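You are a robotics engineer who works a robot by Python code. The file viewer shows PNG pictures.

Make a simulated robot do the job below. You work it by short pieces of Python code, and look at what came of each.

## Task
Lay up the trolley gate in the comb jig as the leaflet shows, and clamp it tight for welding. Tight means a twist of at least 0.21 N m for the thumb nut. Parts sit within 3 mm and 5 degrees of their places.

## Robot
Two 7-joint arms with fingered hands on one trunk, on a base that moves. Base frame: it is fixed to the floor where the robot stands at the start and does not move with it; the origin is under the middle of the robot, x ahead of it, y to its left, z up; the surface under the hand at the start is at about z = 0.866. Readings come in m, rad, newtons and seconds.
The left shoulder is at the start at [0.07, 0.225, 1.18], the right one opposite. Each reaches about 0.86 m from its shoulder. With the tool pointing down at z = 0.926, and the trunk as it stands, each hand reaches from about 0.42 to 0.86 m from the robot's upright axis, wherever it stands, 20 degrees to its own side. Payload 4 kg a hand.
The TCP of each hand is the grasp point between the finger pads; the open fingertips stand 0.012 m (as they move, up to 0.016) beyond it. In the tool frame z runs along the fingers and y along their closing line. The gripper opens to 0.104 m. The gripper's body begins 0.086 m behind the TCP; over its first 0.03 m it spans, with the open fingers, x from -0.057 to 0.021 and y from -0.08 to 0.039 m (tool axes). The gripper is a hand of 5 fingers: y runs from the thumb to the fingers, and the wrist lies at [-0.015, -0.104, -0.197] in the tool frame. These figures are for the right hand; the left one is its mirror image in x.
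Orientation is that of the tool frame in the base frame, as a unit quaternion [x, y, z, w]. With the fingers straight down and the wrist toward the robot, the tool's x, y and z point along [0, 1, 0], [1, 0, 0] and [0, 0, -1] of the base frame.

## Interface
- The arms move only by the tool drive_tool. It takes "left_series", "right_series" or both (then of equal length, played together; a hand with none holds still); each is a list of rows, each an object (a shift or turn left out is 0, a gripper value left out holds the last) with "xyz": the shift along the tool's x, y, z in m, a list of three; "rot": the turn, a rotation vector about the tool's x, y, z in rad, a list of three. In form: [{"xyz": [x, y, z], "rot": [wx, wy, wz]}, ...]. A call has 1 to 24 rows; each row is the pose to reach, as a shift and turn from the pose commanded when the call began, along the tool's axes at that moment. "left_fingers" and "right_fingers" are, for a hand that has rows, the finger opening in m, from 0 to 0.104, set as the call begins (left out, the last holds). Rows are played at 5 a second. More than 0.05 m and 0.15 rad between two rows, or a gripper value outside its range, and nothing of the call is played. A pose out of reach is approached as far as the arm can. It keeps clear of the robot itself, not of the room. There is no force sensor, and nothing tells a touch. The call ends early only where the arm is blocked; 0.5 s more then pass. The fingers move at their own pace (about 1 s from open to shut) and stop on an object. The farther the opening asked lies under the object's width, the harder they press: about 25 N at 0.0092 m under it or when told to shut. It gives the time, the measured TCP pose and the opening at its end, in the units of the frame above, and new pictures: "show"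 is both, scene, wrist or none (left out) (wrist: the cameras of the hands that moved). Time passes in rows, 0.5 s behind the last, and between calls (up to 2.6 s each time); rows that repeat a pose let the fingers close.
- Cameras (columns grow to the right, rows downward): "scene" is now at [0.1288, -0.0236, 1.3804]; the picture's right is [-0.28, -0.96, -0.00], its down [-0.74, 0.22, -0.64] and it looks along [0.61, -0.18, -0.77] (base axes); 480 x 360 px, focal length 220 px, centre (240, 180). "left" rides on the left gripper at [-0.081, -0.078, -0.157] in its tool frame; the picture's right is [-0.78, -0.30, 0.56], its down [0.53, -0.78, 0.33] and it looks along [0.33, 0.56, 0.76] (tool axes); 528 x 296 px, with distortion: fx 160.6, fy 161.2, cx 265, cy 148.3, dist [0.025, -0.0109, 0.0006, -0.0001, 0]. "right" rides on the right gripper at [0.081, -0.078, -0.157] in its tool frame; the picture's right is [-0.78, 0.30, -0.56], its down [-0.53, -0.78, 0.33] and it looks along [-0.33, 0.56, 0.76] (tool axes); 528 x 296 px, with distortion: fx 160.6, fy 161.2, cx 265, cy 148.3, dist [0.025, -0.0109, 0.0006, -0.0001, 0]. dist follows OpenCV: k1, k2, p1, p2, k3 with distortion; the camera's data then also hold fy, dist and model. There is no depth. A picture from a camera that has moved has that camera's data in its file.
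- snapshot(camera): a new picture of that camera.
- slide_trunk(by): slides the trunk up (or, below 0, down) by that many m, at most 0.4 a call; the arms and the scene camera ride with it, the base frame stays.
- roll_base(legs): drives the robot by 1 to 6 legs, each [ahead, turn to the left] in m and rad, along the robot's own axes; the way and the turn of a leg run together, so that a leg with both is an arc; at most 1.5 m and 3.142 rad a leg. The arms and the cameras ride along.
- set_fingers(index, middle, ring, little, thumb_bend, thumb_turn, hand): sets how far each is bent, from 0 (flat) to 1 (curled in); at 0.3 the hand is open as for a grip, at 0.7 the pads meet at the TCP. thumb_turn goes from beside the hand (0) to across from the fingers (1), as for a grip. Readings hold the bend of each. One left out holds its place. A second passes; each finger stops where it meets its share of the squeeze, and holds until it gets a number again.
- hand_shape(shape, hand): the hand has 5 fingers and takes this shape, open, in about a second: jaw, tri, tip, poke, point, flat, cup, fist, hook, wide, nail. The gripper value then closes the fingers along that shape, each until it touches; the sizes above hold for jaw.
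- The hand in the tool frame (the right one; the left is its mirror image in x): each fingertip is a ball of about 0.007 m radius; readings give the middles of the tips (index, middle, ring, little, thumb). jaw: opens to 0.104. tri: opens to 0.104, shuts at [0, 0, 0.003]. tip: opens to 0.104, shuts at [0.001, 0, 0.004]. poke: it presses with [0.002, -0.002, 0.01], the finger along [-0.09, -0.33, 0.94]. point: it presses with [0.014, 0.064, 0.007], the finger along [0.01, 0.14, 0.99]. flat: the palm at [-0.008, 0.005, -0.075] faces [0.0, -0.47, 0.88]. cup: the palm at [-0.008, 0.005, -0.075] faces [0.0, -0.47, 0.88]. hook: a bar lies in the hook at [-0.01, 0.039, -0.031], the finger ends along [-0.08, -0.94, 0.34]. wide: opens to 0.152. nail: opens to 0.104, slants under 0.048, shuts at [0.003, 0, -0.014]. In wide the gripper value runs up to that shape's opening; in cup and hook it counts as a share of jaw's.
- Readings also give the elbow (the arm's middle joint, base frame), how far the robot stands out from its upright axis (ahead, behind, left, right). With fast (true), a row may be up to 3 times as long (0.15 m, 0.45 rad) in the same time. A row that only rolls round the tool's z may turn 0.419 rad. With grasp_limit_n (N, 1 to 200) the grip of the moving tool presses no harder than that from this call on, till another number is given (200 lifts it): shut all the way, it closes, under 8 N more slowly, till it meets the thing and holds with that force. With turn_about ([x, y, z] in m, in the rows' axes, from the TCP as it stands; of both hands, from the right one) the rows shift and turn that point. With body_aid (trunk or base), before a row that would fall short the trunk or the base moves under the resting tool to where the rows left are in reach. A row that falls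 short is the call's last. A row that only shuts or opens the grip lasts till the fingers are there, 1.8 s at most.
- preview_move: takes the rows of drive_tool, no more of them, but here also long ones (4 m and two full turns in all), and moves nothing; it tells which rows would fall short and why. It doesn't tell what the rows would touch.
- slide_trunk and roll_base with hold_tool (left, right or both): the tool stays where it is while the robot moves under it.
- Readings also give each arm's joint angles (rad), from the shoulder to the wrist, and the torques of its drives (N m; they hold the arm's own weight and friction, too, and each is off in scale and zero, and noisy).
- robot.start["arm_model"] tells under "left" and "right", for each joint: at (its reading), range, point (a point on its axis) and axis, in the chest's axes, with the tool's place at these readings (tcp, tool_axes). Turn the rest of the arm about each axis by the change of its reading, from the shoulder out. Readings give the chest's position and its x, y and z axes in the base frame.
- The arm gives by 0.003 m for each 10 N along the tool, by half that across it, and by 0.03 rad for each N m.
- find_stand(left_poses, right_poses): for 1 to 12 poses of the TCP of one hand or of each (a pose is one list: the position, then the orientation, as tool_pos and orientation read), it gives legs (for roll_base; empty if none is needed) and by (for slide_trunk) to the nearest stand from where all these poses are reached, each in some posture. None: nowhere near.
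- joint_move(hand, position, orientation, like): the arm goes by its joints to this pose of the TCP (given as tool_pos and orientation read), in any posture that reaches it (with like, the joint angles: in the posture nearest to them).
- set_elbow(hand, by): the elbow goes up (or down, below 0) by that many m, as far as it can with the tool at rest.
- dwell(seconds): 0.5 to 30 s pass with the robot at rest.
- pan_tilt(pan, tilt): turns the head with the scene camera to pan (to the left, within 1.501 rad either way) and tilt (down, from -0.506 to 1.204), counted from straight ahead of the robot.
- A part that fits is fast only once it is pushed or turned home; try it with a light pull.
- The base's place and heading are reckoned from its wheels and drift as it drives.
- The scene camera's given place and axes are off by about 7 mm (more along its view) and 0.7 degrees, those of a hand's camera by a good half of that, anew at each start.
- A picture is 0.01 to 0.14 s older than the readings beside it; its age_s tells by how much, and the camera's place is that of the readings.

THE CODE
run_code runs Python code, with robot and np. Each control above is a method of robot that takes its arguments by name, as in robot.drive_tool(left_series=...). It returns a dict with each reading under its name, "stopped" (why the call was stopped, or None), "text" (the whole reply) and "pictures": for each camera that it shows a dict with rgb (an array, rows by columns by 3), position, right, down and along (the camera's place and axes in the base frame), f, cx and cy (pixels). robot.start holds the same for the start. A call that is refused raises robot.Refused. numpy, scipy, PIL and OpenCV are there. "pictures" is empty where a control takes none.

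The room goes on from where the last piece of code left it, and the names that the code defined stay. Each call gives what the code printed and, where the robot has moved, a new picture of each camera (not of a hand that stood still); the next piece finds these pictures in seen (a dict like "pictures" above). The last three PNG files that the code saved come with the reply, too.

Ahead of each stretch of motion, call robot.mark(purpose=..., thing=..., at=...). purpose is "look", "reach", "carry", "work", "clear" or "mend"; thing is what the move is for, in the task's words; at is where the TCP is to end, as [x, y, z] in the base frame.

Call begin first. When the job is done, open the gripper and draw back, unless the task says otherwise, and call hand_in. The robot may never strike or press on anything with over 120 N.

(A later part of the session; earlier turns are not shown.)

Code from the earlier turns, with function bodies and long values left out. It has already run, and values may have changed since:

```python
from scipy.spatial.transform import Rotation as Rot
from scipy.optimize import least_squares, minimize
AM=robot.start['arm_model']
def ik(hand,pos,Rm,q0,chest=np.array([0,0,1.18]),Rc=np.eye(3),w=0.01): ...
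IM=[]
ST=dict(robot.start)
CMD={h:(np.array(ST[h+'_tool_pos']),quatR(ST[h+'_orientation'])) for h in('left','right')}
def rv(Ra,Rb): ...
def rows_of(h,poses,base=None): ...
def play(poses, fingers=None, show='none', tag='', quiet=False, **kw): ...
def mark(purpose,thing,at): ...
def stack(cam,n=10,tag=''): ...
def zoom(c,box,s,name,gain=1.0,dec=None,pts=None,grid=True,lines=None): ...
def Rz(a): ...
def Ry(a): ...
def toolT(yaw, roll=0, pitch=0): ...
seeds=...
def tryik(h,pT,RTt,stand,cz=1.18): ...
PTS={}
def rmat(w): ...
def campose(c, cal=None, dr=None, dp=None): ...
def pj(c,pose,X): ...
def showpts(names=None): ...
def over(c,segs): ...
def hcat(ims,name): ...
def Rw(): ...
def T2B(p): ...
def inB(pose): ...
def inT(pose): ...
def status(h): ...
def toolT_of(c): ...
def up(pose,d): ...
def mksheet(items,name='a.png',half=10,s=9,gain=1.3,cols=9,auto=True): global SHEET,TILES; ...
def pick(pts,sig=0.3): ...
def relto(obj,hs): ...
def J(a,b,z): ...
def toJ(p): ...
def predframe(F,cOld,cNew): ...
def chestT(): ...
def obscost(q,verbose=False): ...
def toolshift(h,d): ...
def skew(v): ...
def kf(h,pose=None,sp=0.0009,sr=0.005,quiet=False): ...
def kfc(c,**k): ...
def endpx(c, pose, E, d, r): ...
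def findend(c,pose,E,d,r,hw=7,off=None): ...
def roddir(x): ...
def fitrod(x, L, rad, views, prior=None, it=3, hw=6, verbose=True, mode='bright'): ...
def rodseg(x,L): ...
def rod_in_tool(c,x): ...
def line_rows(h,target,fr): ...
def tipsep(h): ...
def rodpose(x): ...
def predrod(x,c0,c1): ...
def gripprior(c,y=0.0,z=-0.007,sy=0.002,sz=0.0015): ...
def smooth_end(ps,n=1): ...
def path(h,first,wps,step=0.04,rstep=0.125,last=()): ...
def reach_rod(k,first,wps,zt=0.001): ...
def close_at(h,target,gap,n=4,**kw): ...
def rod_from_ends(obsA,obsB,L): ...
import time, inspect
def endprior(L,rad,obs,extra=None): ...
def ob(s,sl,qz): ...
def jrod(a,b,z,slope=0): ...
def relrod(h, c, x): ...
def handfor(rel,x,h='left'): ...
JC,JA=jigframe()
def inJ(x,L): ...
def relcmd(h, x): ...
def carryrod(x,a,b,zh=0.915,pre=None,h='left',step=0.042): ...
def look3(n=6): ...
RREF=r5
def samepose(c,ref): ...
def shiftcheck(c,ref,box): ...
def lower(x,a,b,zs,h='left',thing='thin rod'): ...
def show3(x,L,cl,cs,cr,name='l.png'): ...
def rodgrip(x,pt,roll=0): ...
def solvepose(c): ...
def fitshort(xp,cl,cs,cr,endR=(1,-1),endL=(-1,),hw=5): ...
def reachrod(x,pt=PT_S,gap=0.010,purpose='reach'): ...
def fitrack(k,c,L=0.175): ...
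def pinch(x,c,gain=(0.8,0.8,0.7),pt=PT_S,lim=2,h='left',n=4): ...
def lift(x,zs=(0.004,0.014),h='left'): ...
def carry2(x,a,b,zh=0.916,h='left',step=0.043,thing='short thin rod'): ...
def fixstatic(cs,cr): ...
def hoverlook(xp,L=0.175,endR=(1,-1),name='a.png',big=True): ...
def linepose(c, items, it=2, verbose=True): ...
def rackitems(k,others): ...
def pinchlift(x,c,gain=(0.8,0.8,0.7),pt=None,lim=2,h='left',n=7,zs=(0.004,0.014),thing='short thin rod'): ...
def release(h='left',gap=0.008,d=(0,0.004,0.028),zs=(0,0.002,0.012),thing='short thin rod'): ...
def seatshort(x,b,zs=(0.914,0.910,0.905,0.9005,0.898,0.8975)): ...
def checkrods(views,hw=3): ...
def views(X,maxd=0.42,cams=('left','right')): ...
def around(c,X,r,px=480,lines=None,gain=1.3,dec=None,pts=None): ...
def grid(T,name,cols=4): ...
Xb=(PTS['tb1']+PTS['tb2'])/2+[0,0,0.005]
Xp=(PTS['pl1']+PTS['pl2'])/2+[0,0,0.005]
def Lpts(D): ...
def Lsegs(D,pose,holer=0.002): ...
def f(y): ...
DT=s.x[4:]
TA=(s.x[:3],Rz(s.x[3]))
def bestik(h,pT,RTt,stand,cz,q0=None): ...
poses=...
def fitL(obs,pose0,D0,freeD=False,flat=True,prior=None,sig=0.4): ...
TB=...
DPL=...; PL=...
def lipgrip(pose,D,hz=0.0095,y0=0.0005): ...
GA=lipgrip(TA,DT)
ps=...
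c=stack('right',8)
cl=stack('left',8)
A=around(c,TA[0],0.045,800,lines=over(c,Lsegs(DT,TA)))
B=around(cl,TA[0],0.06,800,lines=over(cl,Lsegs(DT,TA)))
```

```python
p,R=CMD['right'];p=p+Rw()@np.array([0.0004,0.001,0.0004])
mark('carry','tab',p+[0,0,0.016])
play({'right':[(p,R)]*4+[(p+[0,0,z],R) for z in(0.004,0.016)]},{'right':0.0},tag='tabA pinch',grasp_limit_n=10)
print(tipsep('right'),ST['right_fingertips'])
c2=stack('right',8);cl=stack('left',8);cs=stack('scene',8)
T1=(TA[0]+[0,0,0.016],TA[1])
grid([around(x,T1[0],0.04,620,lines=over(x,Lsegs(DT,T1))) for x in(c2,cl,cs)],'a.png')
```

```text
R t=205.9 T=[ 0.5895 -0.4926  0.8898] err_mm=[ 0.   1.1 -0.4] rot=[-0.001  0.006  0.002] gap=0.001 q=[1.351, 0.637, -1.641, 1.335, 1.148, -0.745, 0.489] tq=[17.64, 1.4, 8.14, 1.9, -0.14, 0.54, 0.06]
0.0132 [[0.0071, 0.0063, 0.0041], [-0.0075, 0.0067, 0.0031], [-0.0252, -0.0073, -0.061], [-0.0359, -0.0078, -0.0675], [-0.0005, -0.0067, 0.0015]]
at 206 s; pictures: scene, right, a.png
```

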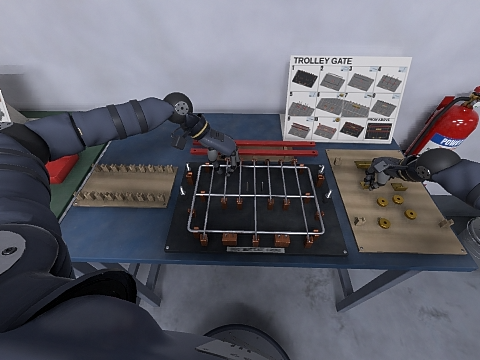

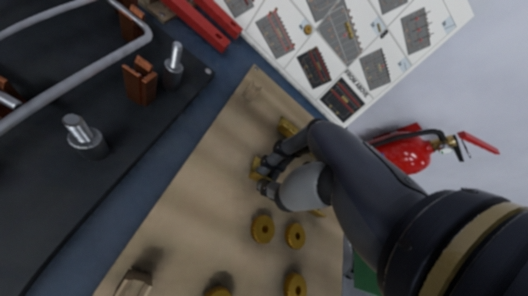

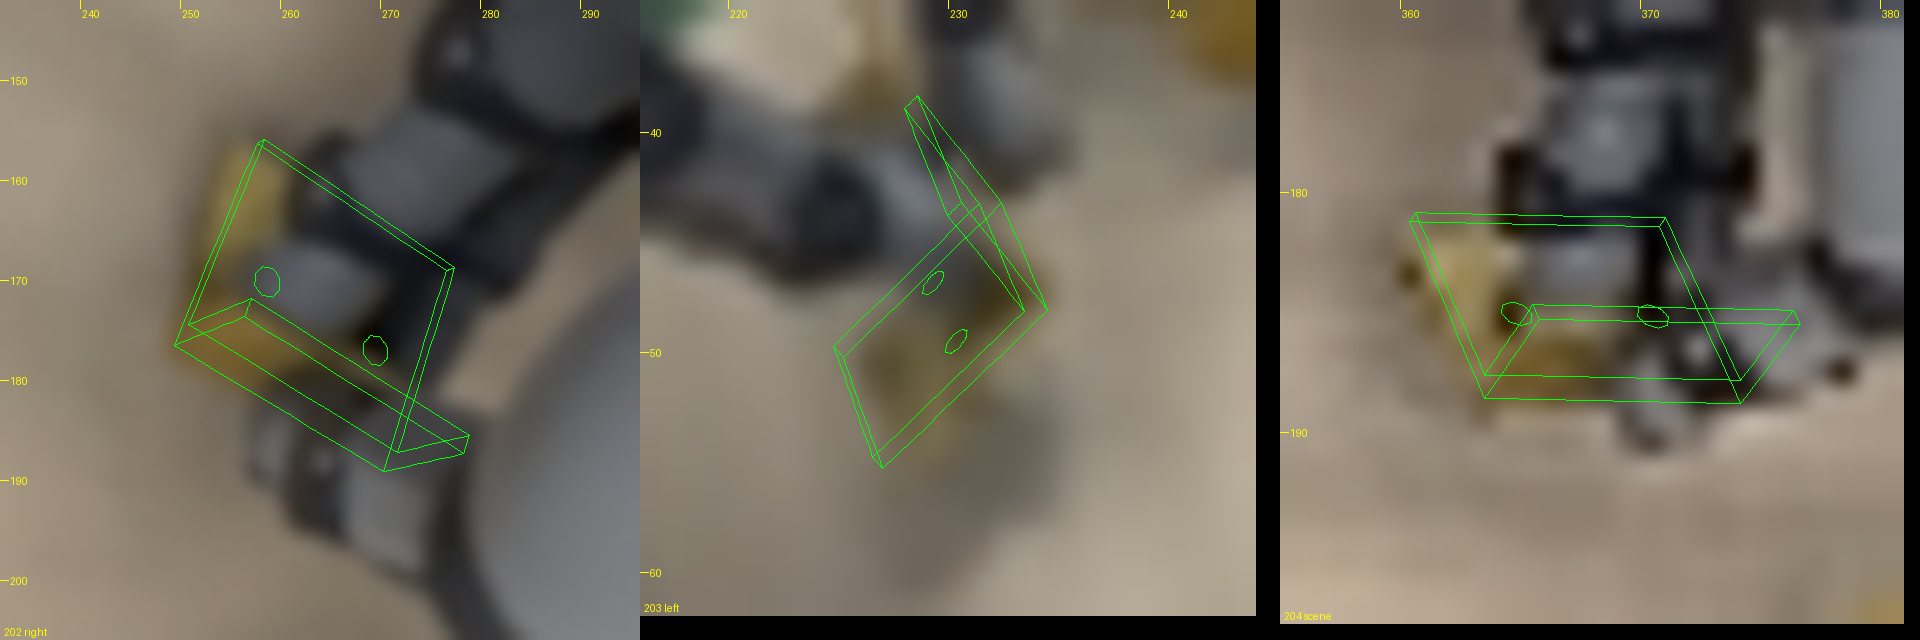

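```python
def Rabout(pose,pt,R): return (pt+R@(pose[0]-pt),R@pose[1])
p,R=inT(CMD['right']);ctr=p+R@[0,0,0.003]
TH=Rabout((TA[0]+[0.0,0.0,0.016],TA[1]),ctr,Ry(8))
print(TH[0],TH[1]@[1,0,0])
def objrel(h,pose): return relto(pose,[h])
def handat(rel,pose,h): return inB((pose[0]+pose[1]@rel[h][0],pose[1]@rel[h][1]))
def jpose(a,b,z): return (J(a,b,z),Rz(JA))
AT=-0.1331
rel=objrel('right',TH);H=lambda pose:handat(rel,pose,'right')
first=[H((TH[0]+[0,0,0.014],Ry(7))),H((TH[0]+[-0.003,0.006,0.040],Ry(5)))]
wps=[H((np.array([0.575,-0.45,0.942]),Ry(1))),H((np.array([0.52,-0.34,0.946]),Rz(JA))),H(jpose(AT+0.006,0.035,0.932)),H(jpose(AT,0.062,0.918))]
ps=path('right',first,wps,step=0.044,last=[H(jpose(AT,0.067,0.912)),H(jpose(AT,0.068,0.910))]);print(len(ps))
pv=robot.preview_move(right_series=rows_of('right',ps));print(pv['text'][:300])
if 'every row is in reach' in pv['text']:
    mark('carry','tab',ps[-1][0]);play({'right':ps},tag='tabA hover');print(tipsep('right'),ST['right_fingertips'])
    cl,cs,cr=look3(8);T1=jpose(AT,0.068,0.910)
    grid([around(x,T1[0],0.04,620,lines=over(x,Lsegs(DT,T1))) for x in(cr,cl,cs)],'a.png')
    zoom(cr,(0,0,528,296),3,'r.png')
```

```text
[ 0.5997 -0.4948  0.875 ] [ 0.9902 -0.0071 -0.1392]
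15
every row is in reach
right fingertips at the last pose, as now bent (base frame): [[0.384, -0.141, 0.92], [0.382, -0.157, 0.921], [0.356, -0.169, 0.983], [0.353, -0.179, 0.989], [0.37, -0.146, 0.92]]
R t=209.4 T=[ 0.3965 -0.0667  0.9204] err_mm=[-1.5 -1.8 -3.3] rot=[-0.001  0.009  0.005] gap=0.0007 q=[1.072, -0.061, -1.693, 2.049, 0.298, -1.777, 1.566] tq=[11.22, -2.34, 7.44, 4.01, -0.93, -0.23, 0.09]
0.013600000000000001 [[0.0071, 0.0063, 0.0041], [-0.0091, 0.0071, 0.0031], [-0.0257, -0.0048, -0.0663], [-0.0365, -0.0054, -0.0695], [-0.001, -0.0069, 0.0026]]
at 209 s; pictures: scene, right, a.png, r.png
```

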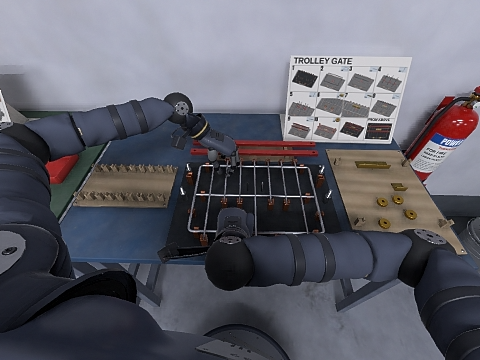

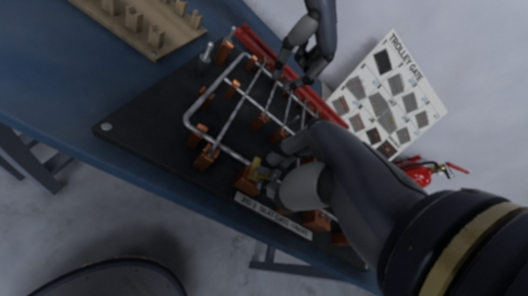

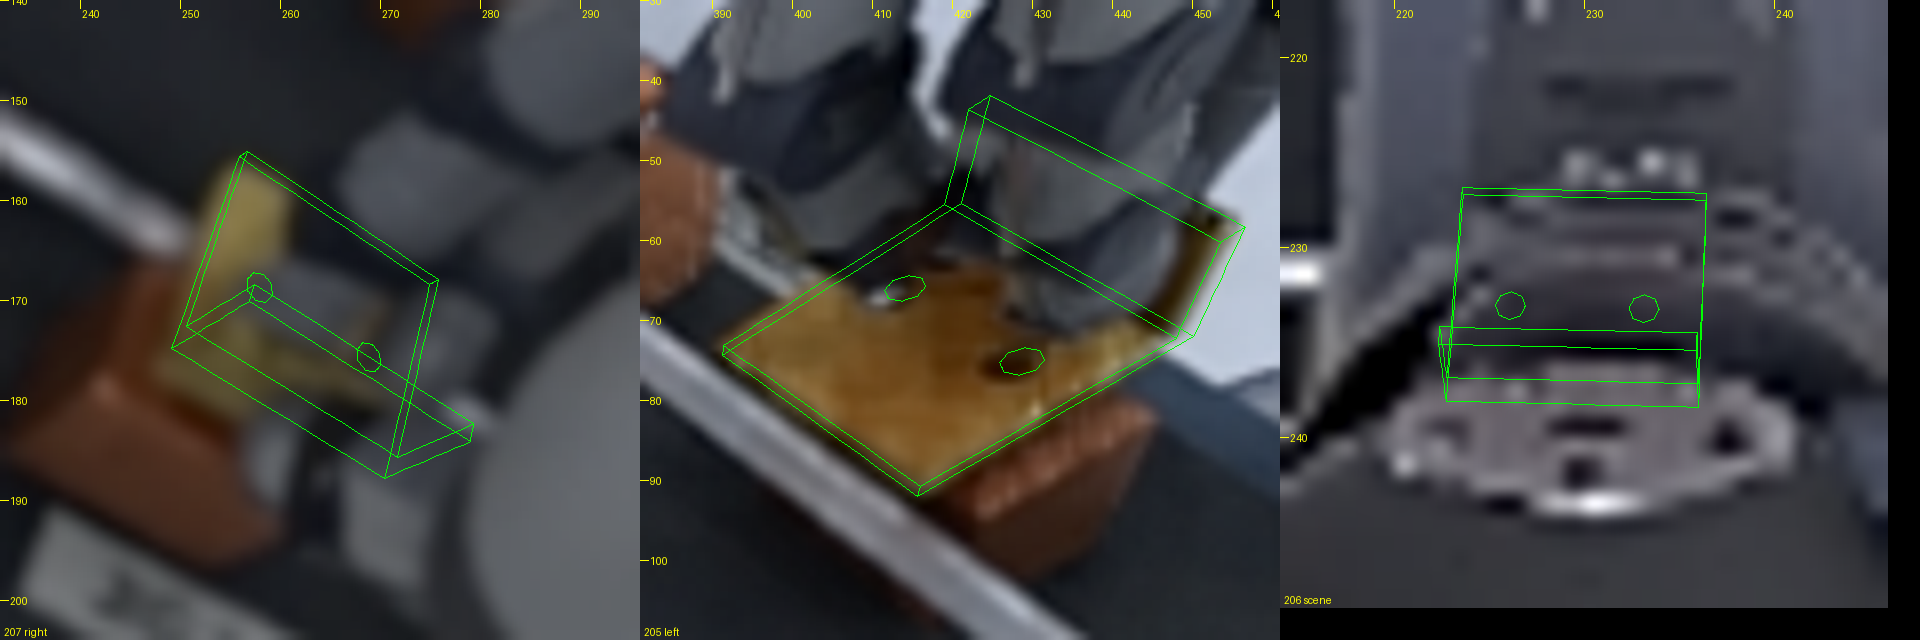

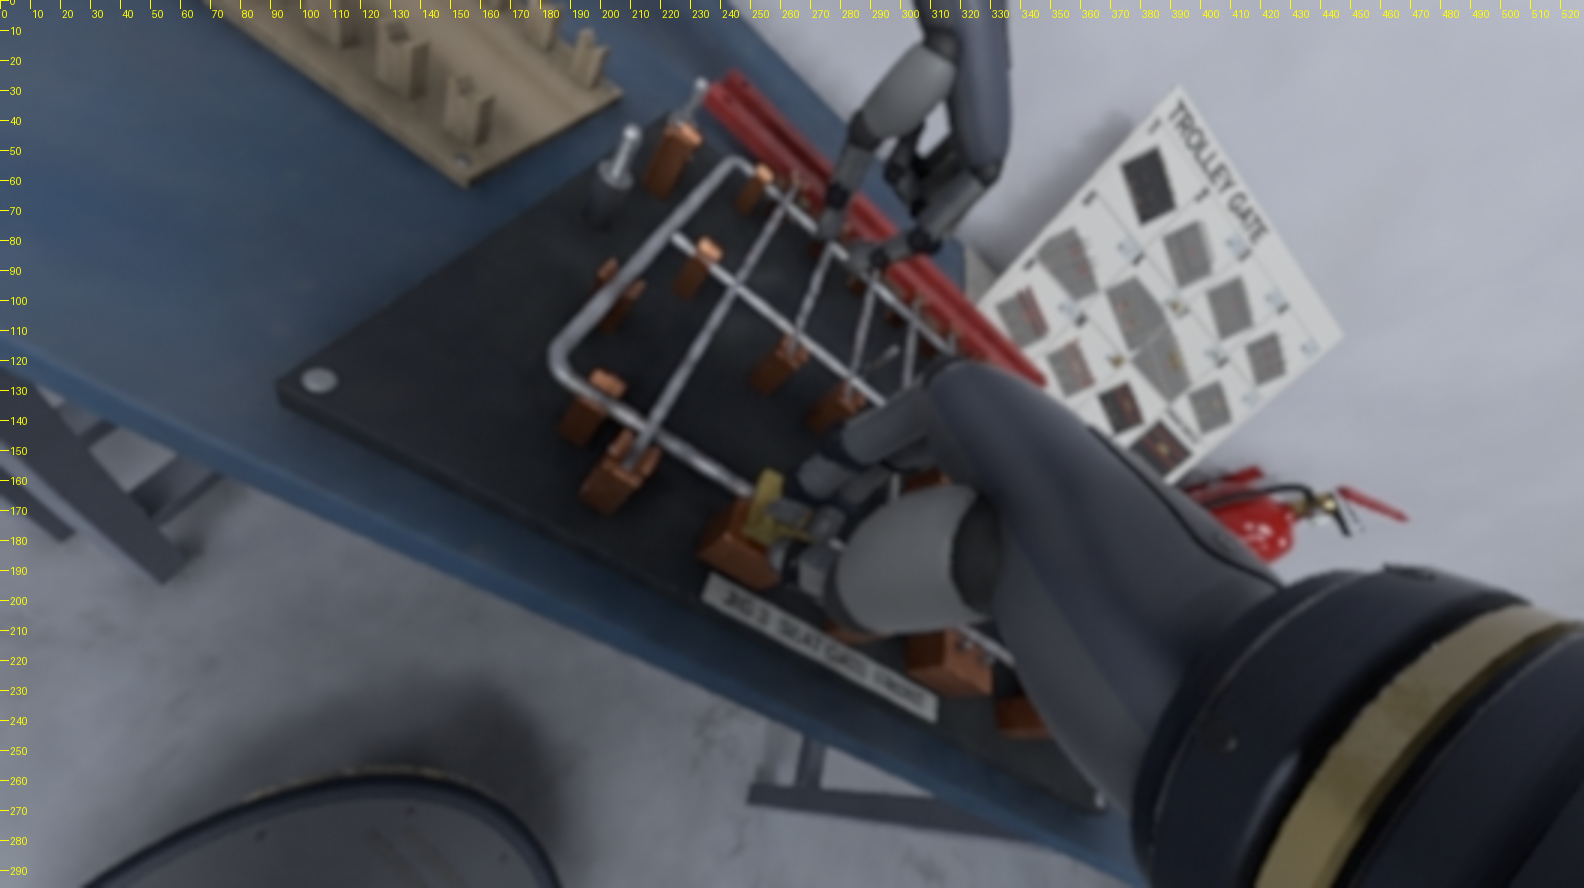

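```python
LREF=IM[197]
t=shiftcheck(cl,LREF,(330,130,520,280));print(t)
def fixleft(c,ref=None,box=(330,130,520,280)):
    ref=ref or LREF;t=shiftcheck(c,ref,box);samepose(c,ref);c['cx']=ref['cx']+float(t[0]);c['cy']=ref['cy']+float(t[1]);return t
fixleft(cl)
mksheet([(cr,'sFL stFL stBL rkFR t3 t4 sFR pinL hAL')],'b.png',half=9,s=9,cols=12)
A=zoom(cl,(380,40,470,110),12,None,gain=1.2);B=zoom(cr,(235,145,290,200),15,None,gain=1.6,dec=None);hcat([A,B],'a.png')
```

```text
[ 0.43 -0.49]
at 209 s; pictures: b.png, a.png
```

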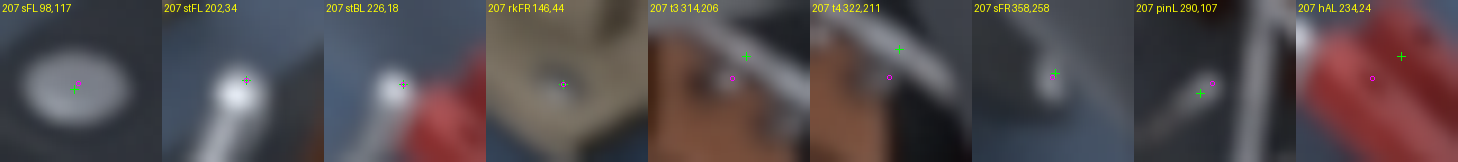

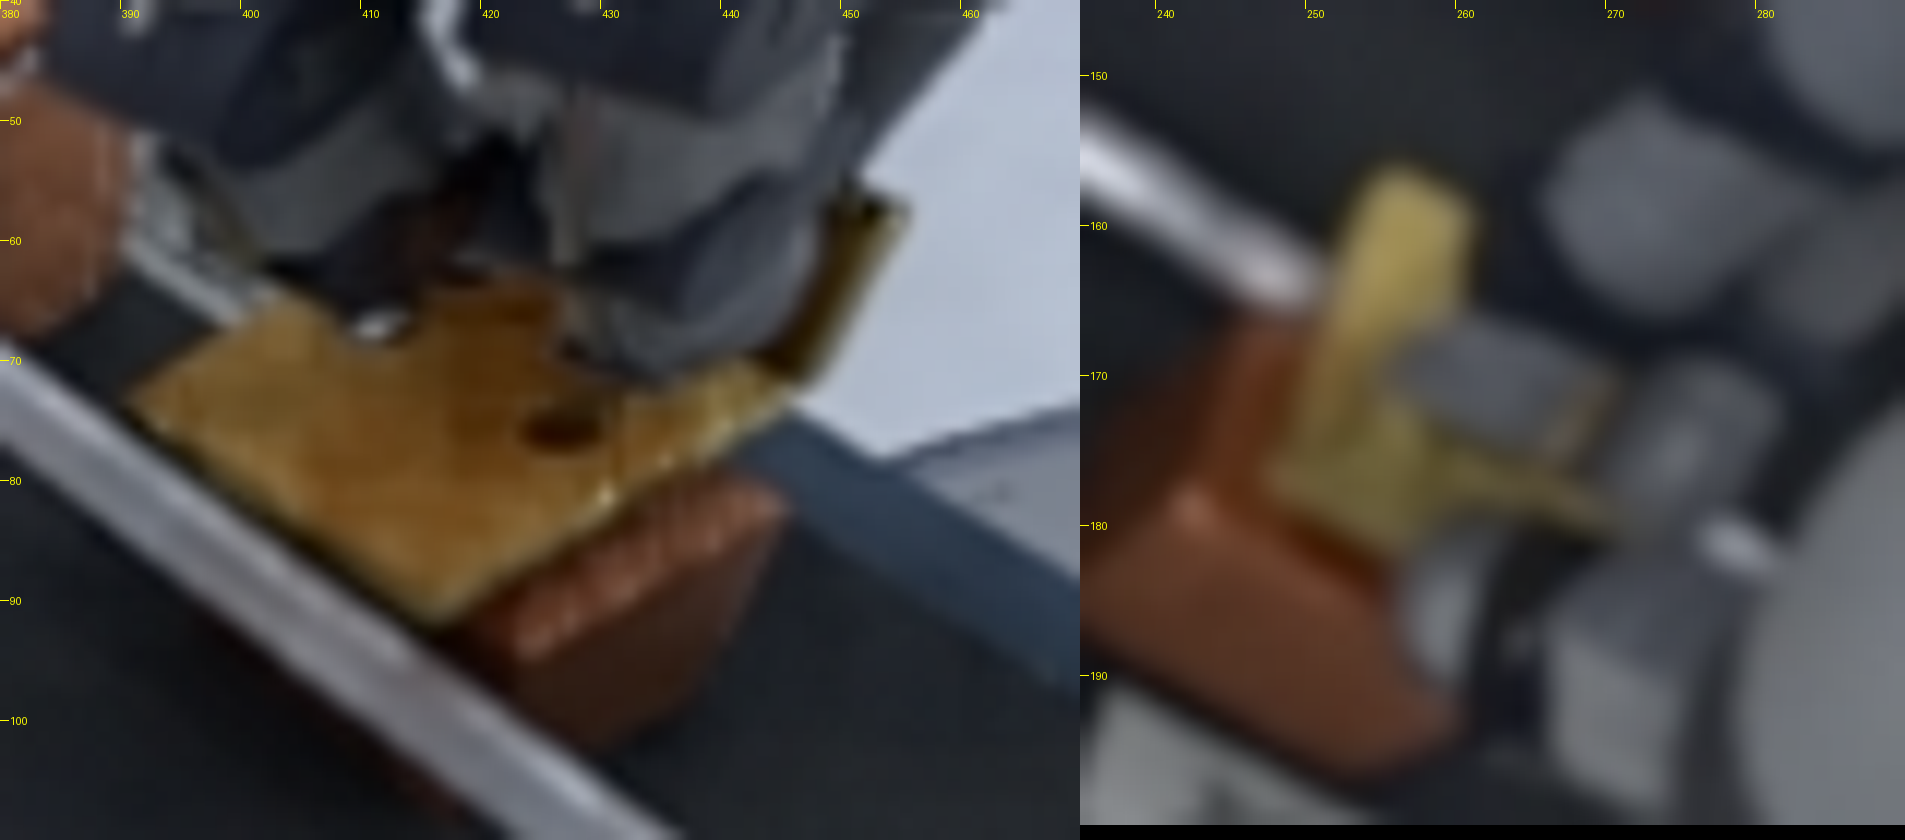

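```python
pick([(75,87),(238,90),(395,88),(557,86),(727,80),(880,78),(1050,80),(1206,88)],0.4);solvepose(cr)
def jrep(pose,D=None):
    P=Lpts(DT if D is None else D);o,R=pose
    print('holes J',[np.round(toJ(o+R@P[k])*1000,1) for k in('hL','hR')],'rot(J) deg',np.round(np.degrees(Rot.from_matrix(Rz(JA).T@R).as_rotvec()),1))
TH,_=fitL({cl['id']:dict(btR=(390.3,73.4),btL=(416,91.2),hL=(426.75,75.9),tfL=(455.9,57.3),fbL=(447.7,72.3,0.8),hR=(411.2,67.2,0.8)),cr['id']:dict(btL=(255.1,155.4,0.6),fbL=(247,177,0.6))},T1,DT,flat=False)
jrep(TH);p,R=toolT_of(cr);print('in tool',R.T@(TH[0]-p),np.degrees(rv(R@toolT(0).T,TH[1])));print(p,inT(CMD['right'])[0])
grid([around(x,T1[0],0.035,800,lines=over(x,Lsegs(DT,TH))) for x in(cr,cl)],'a.png')
```

```text
207 dp [-0.  -0.5  0.8  0.3 -2.  -0.1] res [[-0.4, 0.1], [0.3, -0.4], [0.3, 0.2], [0.1, 0.3], [-0.1, -0.0], [0.3, 0.1], [-0.3, -0.2], [0.1, -0.2]]
o [410.9 -66.7 908.6] rot deg [-2.23 -3.86  3.14] D [33.3 13.  17.2  1.9  2.4 16.6 17.8] res [-0.2, 0.2, 0.3, -0.3, 0.5, -0.2, -0.3, 1.8, -0.1, 0.2, 0.4, -0.2, 0.1, 0.2, 0.7, -0.3]
holes J [array([-132.9,   76.3,  908.2]), array([-131.9,   58.5,  908.9])] rot(J) deg [-2.2 -3.9  3.4]
in tool [0.0004 0.0129 0.0147] [-2.0453  3.7843  3.3187]
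[ 0.3962 -0.0671  0.9214] [ 0.398  -0.065   0.9237]
at 209 s; pictures: a.png
```

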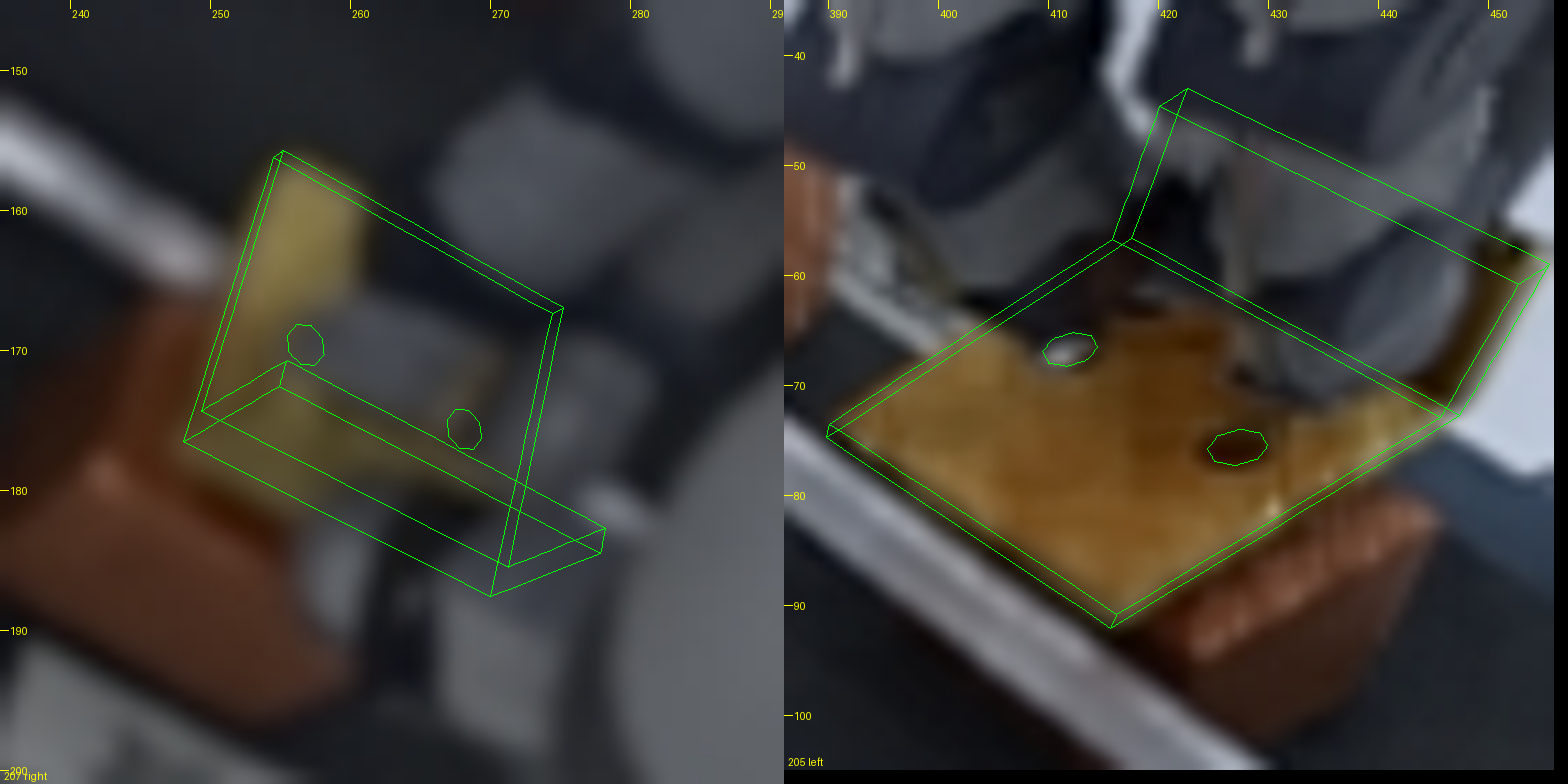

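```python
DT2=DT.copy();DT2[5]=0.0178
TH,_=fitL({cl['id']:dict(btR=(390.3,73.4),btL=(416,91.2),hL=(426.75,75.9),tfL=(455.9,57.3,0.8),fbL=(447.7,72.3,0.8),hR=(411.2,67.2,0.8)),cr['id']:dict(btL=(255.1,155.4,0.6),fbL=(247,177,0.6))},T1,DT2,flat=False,prior=lambda P:rv(Rz(JA),P[1])/0.04)
jrep(TH);DT=DT2
rel=objrel('right',TH);H=lambda pose:handat(rel,pose,'right')
ps=[H(jpose(AT,0.068,z)) for z in(0.9075,0.9045,0.9015,0.899,0.8975)]
mark('carry','tab',ps[-1][0]);play({'right':ps},tag='tabA down');print(tipsep('right'))
cl,cs,cr=look3(8);print(fixleft(cl));T1=jpose(AT,0.068,0.8975)
grid([around(x,T1[0],0.035,800,lines=over(x,Lsegs(DT,T1))) for x in(cr,cl)],'a.png')
zoom(cl,(380,50,470,115),12,'l.png',gain=1.2)
```

```text
o [410.7 -66.8 908. ] rot deg [-1.49 -2.79  2.4 ] D [33.3 13.  17.2  1.9  2.4 17.8 17.8] res [-0.1, 0.4, -0.1, -0.2, 0.4, -0.1, -0.0, 0.4, -0.1, 0.2, 0.5, -0.1, 0.1, 0.4, 0.7, -0.2, -0.3, -0.5, 0.5]
holes J [array([-133.1,   76.1,  907.8]), array([-132.2,   58.3,  908.3])] rot(J) deg [-1.5 -2.8  2.7]
R t=210.6 T=[ 0.3969 -0.0663  0.9111] err_mm=[-1.5 -2.3 -2.7] rot=[ 0.003 -0.     0.007] gap=0.0007 q=[0.993, -0.058, -1.644, 2.016, 0.274, -1.785, 1.536] tq=[10.51, -3.69, 6.65, 4.68, -0.89, 0.04, 0.14]
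0.013600000000000001
[ 0.59 -0.22]
at 211 s; pictures: scene, right, a.png, l.png
```

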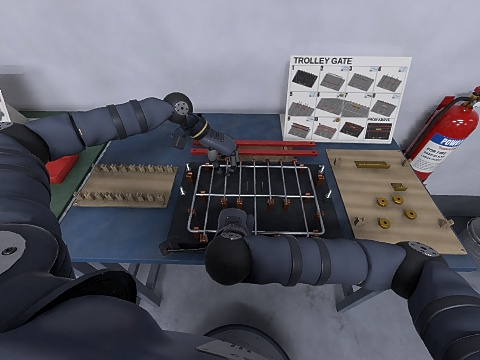

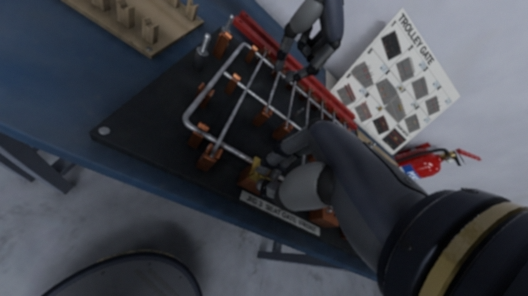

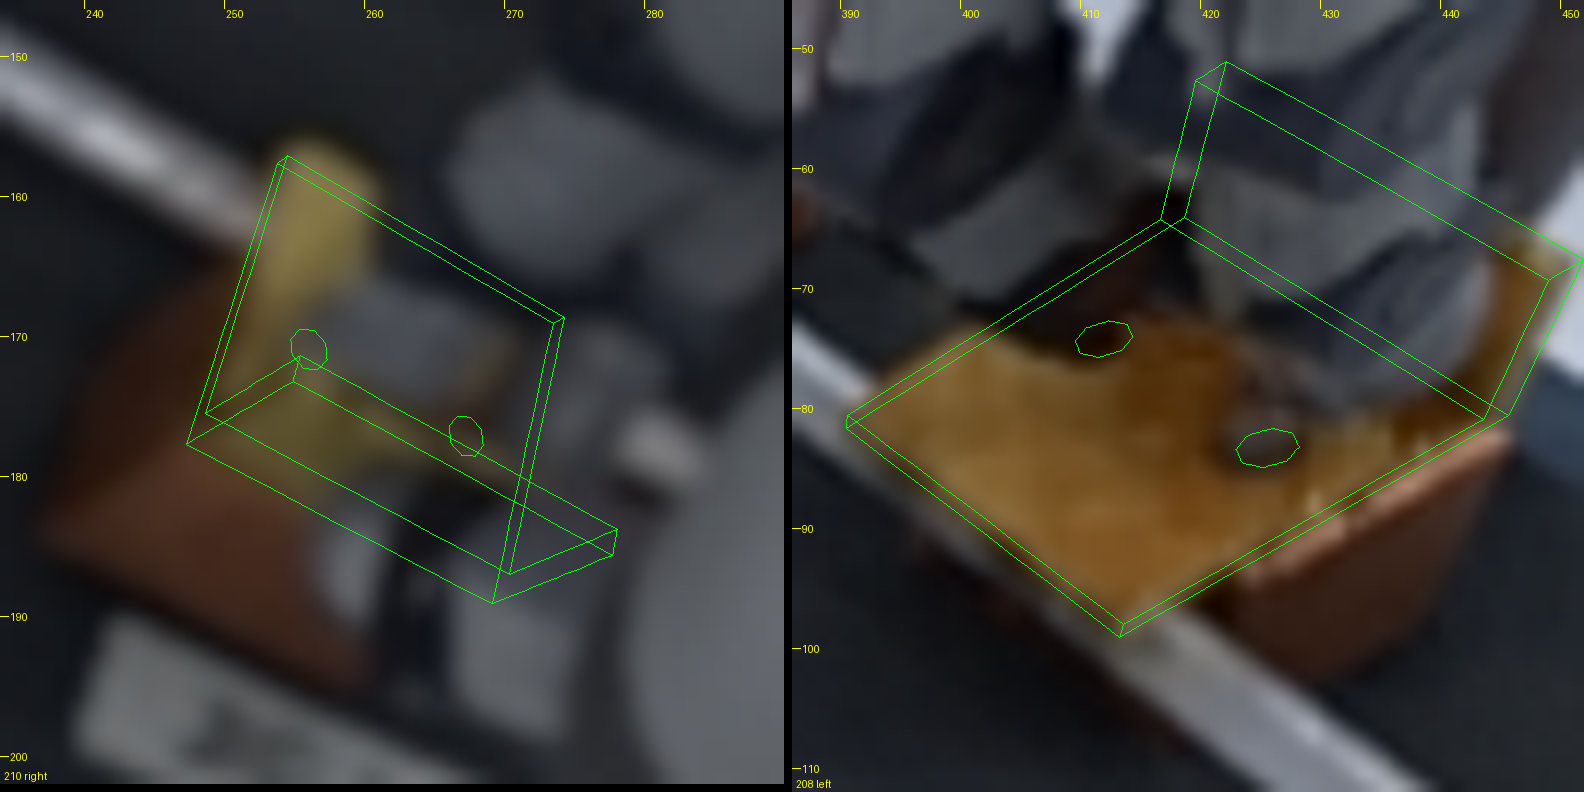

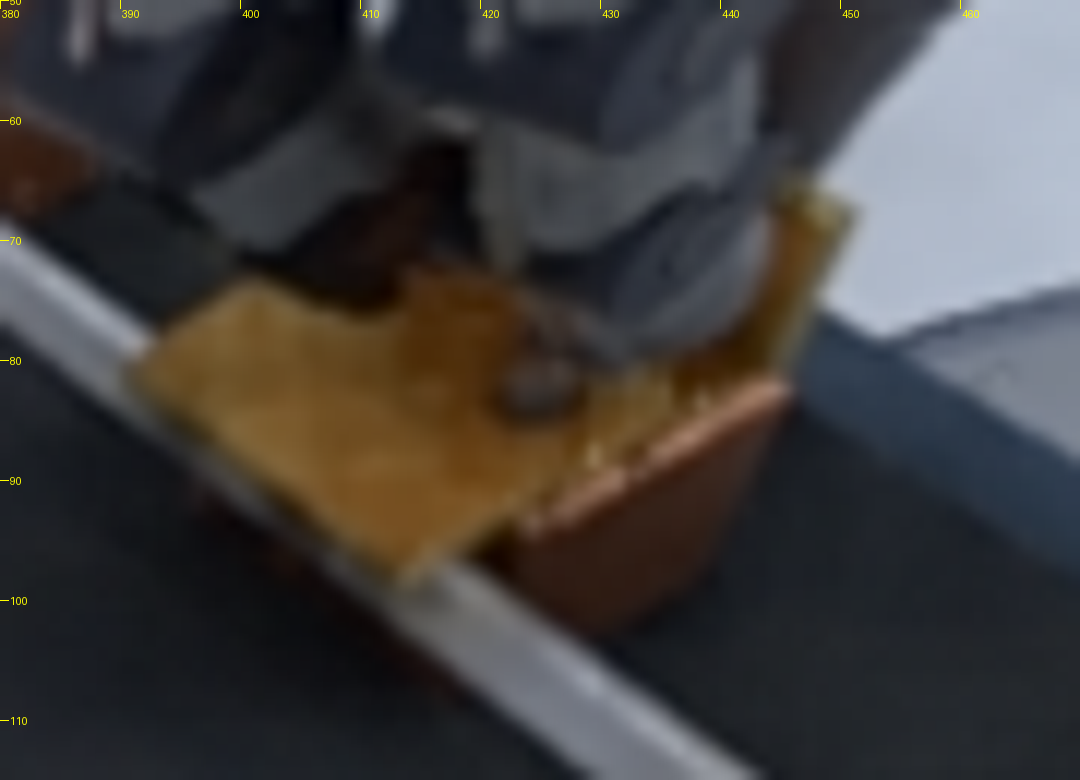

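```python
release('right',gap=0.008,d=(0.004,-0.008,0.032),zs=(0,0.002,0.013),thing='tab')
cl,cs,cr=look3(8);print(fixleft(cl));T1=jpose(AT,0.068,0.8962)
grid([around(x,T1[0],0.035,800,lines=over(x,Lsegs(DT,T1))) for x in(cr,cl)],'a.png')
zoom(cl,(380,50,470,115),12,'l.png',gain=1.2)
```

```text
R t=212.5 T=[ 0.4011 -0.0727  0.9435] err_mm=[-1.4 -0.7 -2.3] rot=[ 0.005 -0.002  0.007] gap=0.0094 q=[1.028, -0.054, -1.564, 2.065, 0.332, -1.841, 1.497] tq=[11.23, -4.19, 6.26, 4.15, -0.79, -0.06, 0.12]
[0.76 0.  ]
at 213 s; pictures: scene, right, a.png, l.png
```

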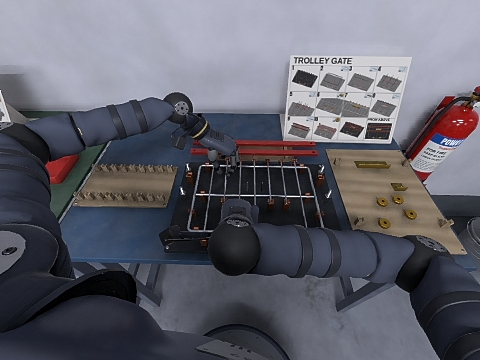

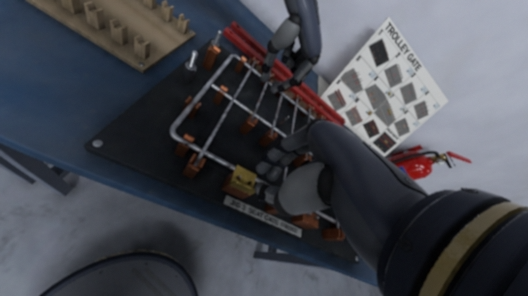

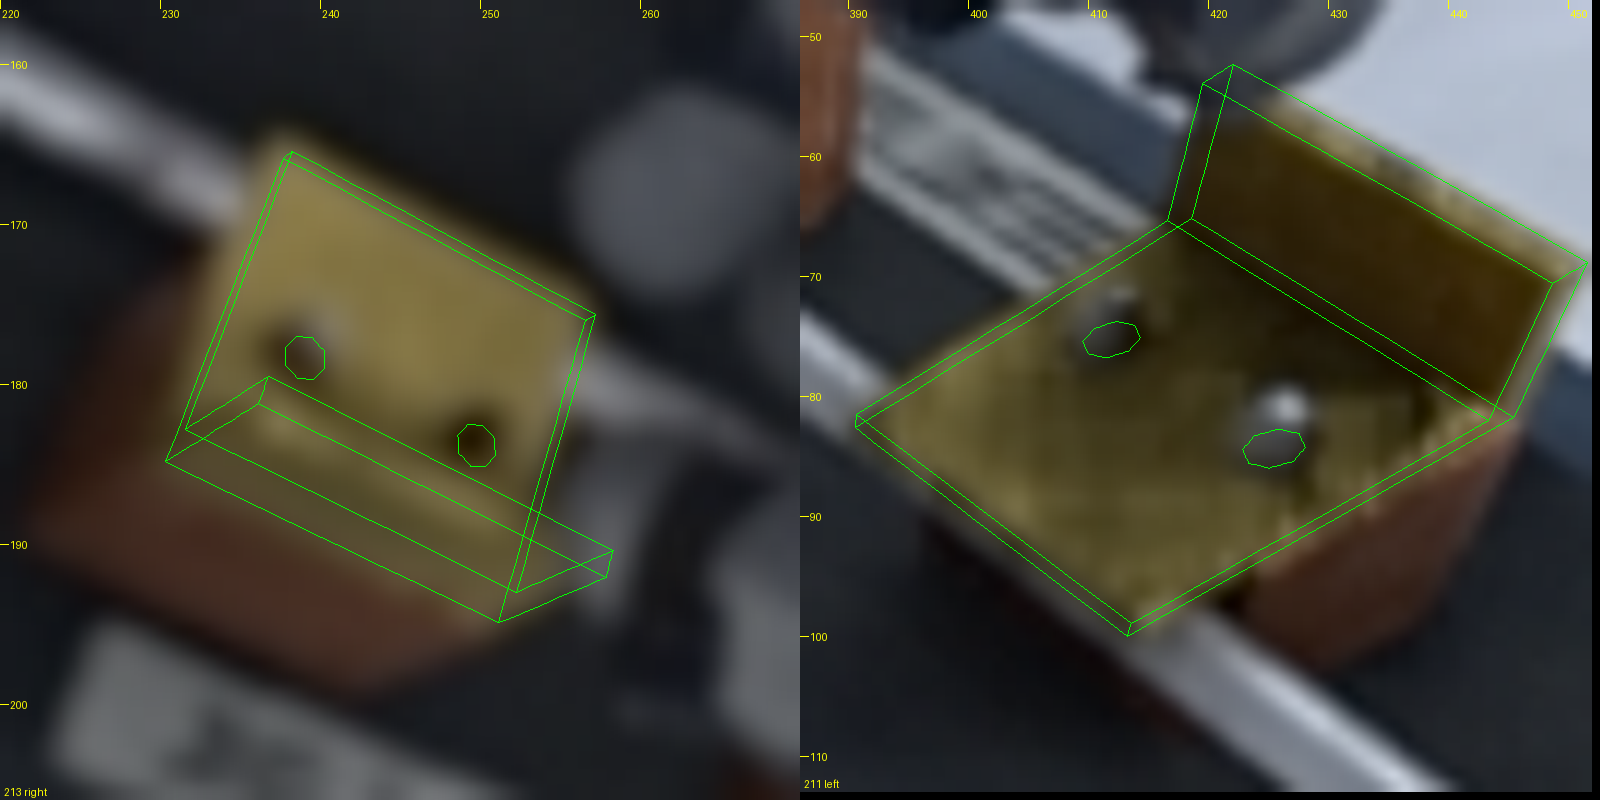

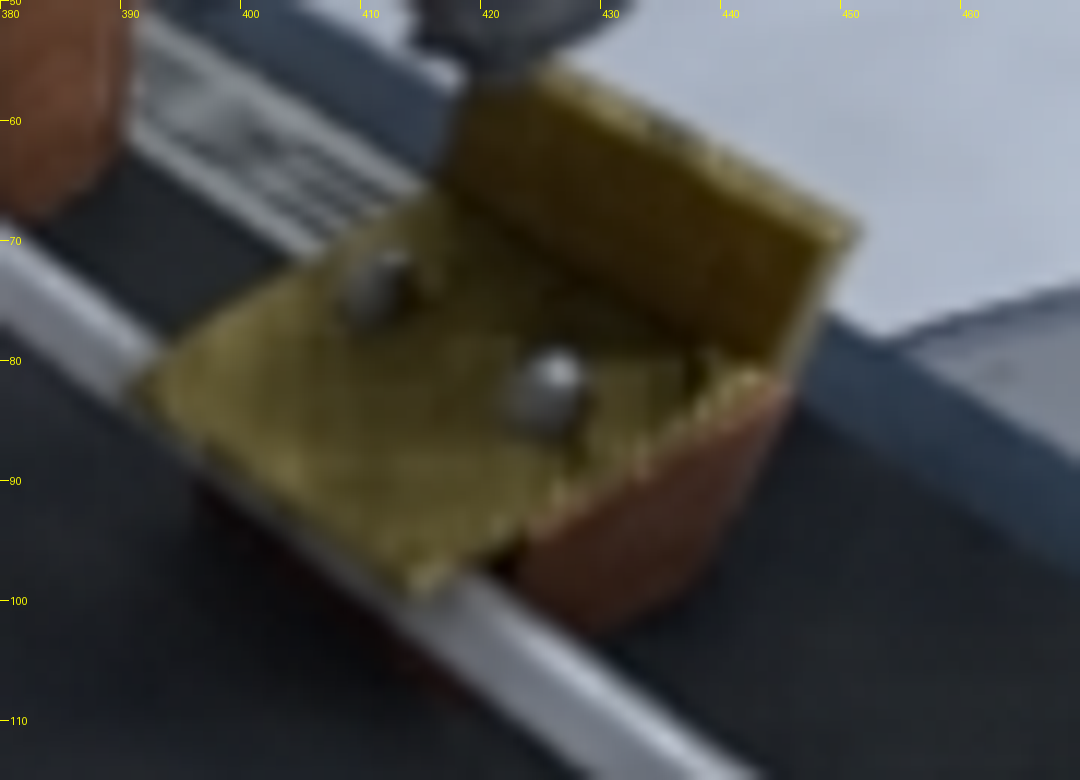

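```python
GB=lipgrip(TB,DT);GB=(GB[0]+[0.0004,0.0006,0.0006],GB[1])
p0,R0=inT(CMD['right'])
wps=[inB((np.array([0.52,-0.33,0.962]),R0@rmat(rv(R0,GB[1])*0.7))),inB((GB[0]+[-0.012,0.035,0.062],GB[1])),inB(up(GB,0.028))]
ps=path('right',[inB((p0+[0.006,-0.014,0.007],R0))],wps,last=[inB(up(GB,z)) for z in(0.012,0.004,0.001,0)],step=0.045);print(len(ps))
pv=robot.preview_move(right_series=rows_of('right',ps));print(pv['text'][:100])
mark('reach','tab',T2B(GB[0]));play({'right':ps},{'right':0.012},tag='tabB')
c=stack('right',8);cl=stack('left',8)
A=around(c,TB[0],0.045,800,lines=over(c,Lsegs(DT,TB)));B=around(cl,TB[0],0.06,800,lines=over(cl,Lsegs(DT,TB)));grid([A,B],'a.png')
```

```text
18
every row is in reach
right fingertips at the last pose, as now bent (base frame): [[0.471, -0.708, 
R t=216.4 T=[ 0.5935 -0.6051  0.8743] err_mm=[-2.2 -3.  -0.4] rot=[-0.003  0.003 -0.001] gap=0.0134 q=[1.138, 0.606, -1.204, 0.96, 1.288, -0.817, -0.119] tq=[17.69, 3.2, 6.24, 3.94, 0.01, 0.73, 0.12]
at 216 s; pictures: scene, right, a.png
```

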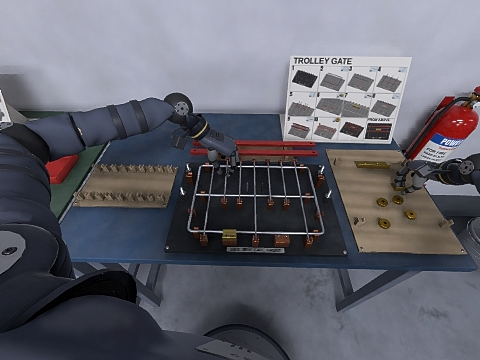

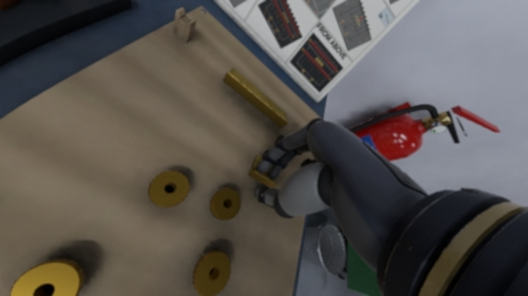

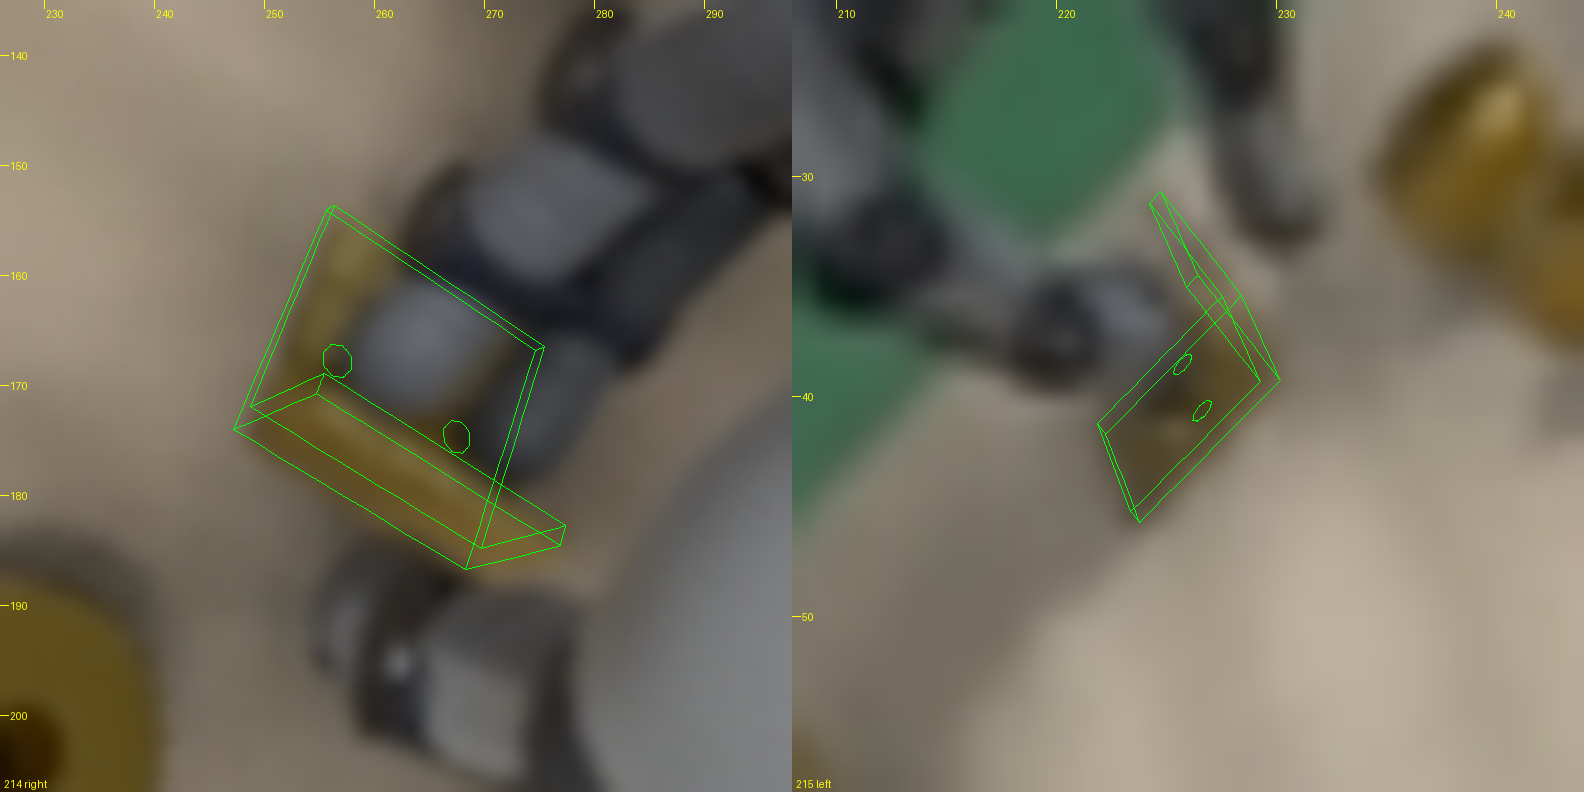

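```python
relA=rel
p,R=CMD['right'];p=p+Rw()@np.array([0.0,0.0004,0.0])
mark('carry','tab',T2B(J(AT-0.012,-0.068,0.923)))
play({'right':[(p,R)]*4+[(p+[0,0,z],R) for z in(0.004,0.016)]},{'right':0.0},tag='tabB pinch',grasp_limit_n=10)
print(tipsep('right'),ST['right_fingertips'])
c2=stack('right',6);T1=(TB[0]+[0,0,0.016],TB[1]);A=around(c2,T1[0],0.04,620,lines=over(c2,Lsegs(DT,T1)))
if 0.0115<tipsep('right')<0.0155:
    H=lambda pose:handat(relA,pose,'right');p0,R0=inT(CMD['right']);Rend=inT(H(jpose(AT,-0.068,0.91)))[1]
    mixR=lambda s:R0@rmat(rv(R0,Rend)*s)
    first=[inB((p0+[0,0,0.014],mixR(0.1))),inB((p0+[-0.003,0.006,0.040],mixR(0.3)))]
    wps=[inB((np.array([0.57,-0.56,0.952]),mixR(0.8))),inB((np.array([0.47,-0.36,0.955]),Rend)),H(jpose(AT+0.008,-0.098,0.934)),H(jpose(AT,-0.073,0.919))]
    ps=path('right',first,wps,step=0.044,last=[H(jpose(AT,-0.069,0.912)),H(jpose(AT,-0.068,0.9095))]);print(len(ps))
    pv=robot.preview_move(right_series=rows_of('right',ps));print(pv['text'][:300])
    if 'every row is in reach' in pv['text']:
        play({'right':ps},tag='tabB hover');print(tipsep('right'),ST['right_fingertips'])
        cl,cs,cr=look3(8);print(fixleft(cl));T1=jpose(AT,-0.068,0.9095)
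        grid([A]+[around(x,T1[0],0.04,620,lines=over(x,Lsegs(DT,T1))) for x in(cr,cl)],'c.png')
        mksheet([(cr,'sFL stFL stBL t1 t2 sFR pinL pinR hAL stFR trFL n4')],'b.png',half=9,s=9,cols=12)
        A=zoom(cl,(320,0,380,55),15,None,gain=1.2);B=zoom(cr,(235,145,290,200),15,None,gain=1.6,dec=None);hcat([A,B],'a.png')
```

```text
R t=218.5 T=[ 0.5952 -0.6031  0.8886] err_mm=[-0.5 -1.4 -2.1] rot=[-0.003  0.003 -0.001] gap=0.0001 q=[1.157, 0.618, -1.199, 0.991, 1.279, -0.848, -0.096] tq=[19.25, 2.69, 7.09, 3.6, 0.22, 0.48, 0.08]
0.01335 [[0.0077, 0.0057, 0.0038], [-0.0076, 0.0076, 0.0031], [-0.0257, -0.0063, -0.0639], [-0.0355, -0.0064, -0.0692], [-0.0002, -0.0067, 0.003]]
15
every row is in reach
right fingertips at the last pose, as now bent (base frame): [[0.356, -0.273, 0.922], [0.353, -0.289, 0.923], [0.33, -0.302, 0.988], [0.326, -0.313, 0.993], [0.342, -0.278, 0.922]]
R t=222.0 T=[ 0.395  -0.203   0.9276] err_mm=[-2.7 -2.9  1.8] rot=[-0.     0.008  0.004] gap=0.0001 q=[0.956, 0.386, -1.47, 2.288, 0.316, -1.669, 1.339] tq=[11.02, -0.09, 6.34, 4.33, -0.68, 0.19, 0.0]
0.01295 [[0.0083, 0.0049, 0.0045], [-0.0076, 0.0076, 0.0031], [-0.0249, -0.0051, -0.0644], [-0.037, -0.0065, -0.0695], [-0.0002, -0.0067, 0.003]]
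[ 0.47 -0.42]
at 222 s; pictures: scene, right, c.png, b.png, a.png
```

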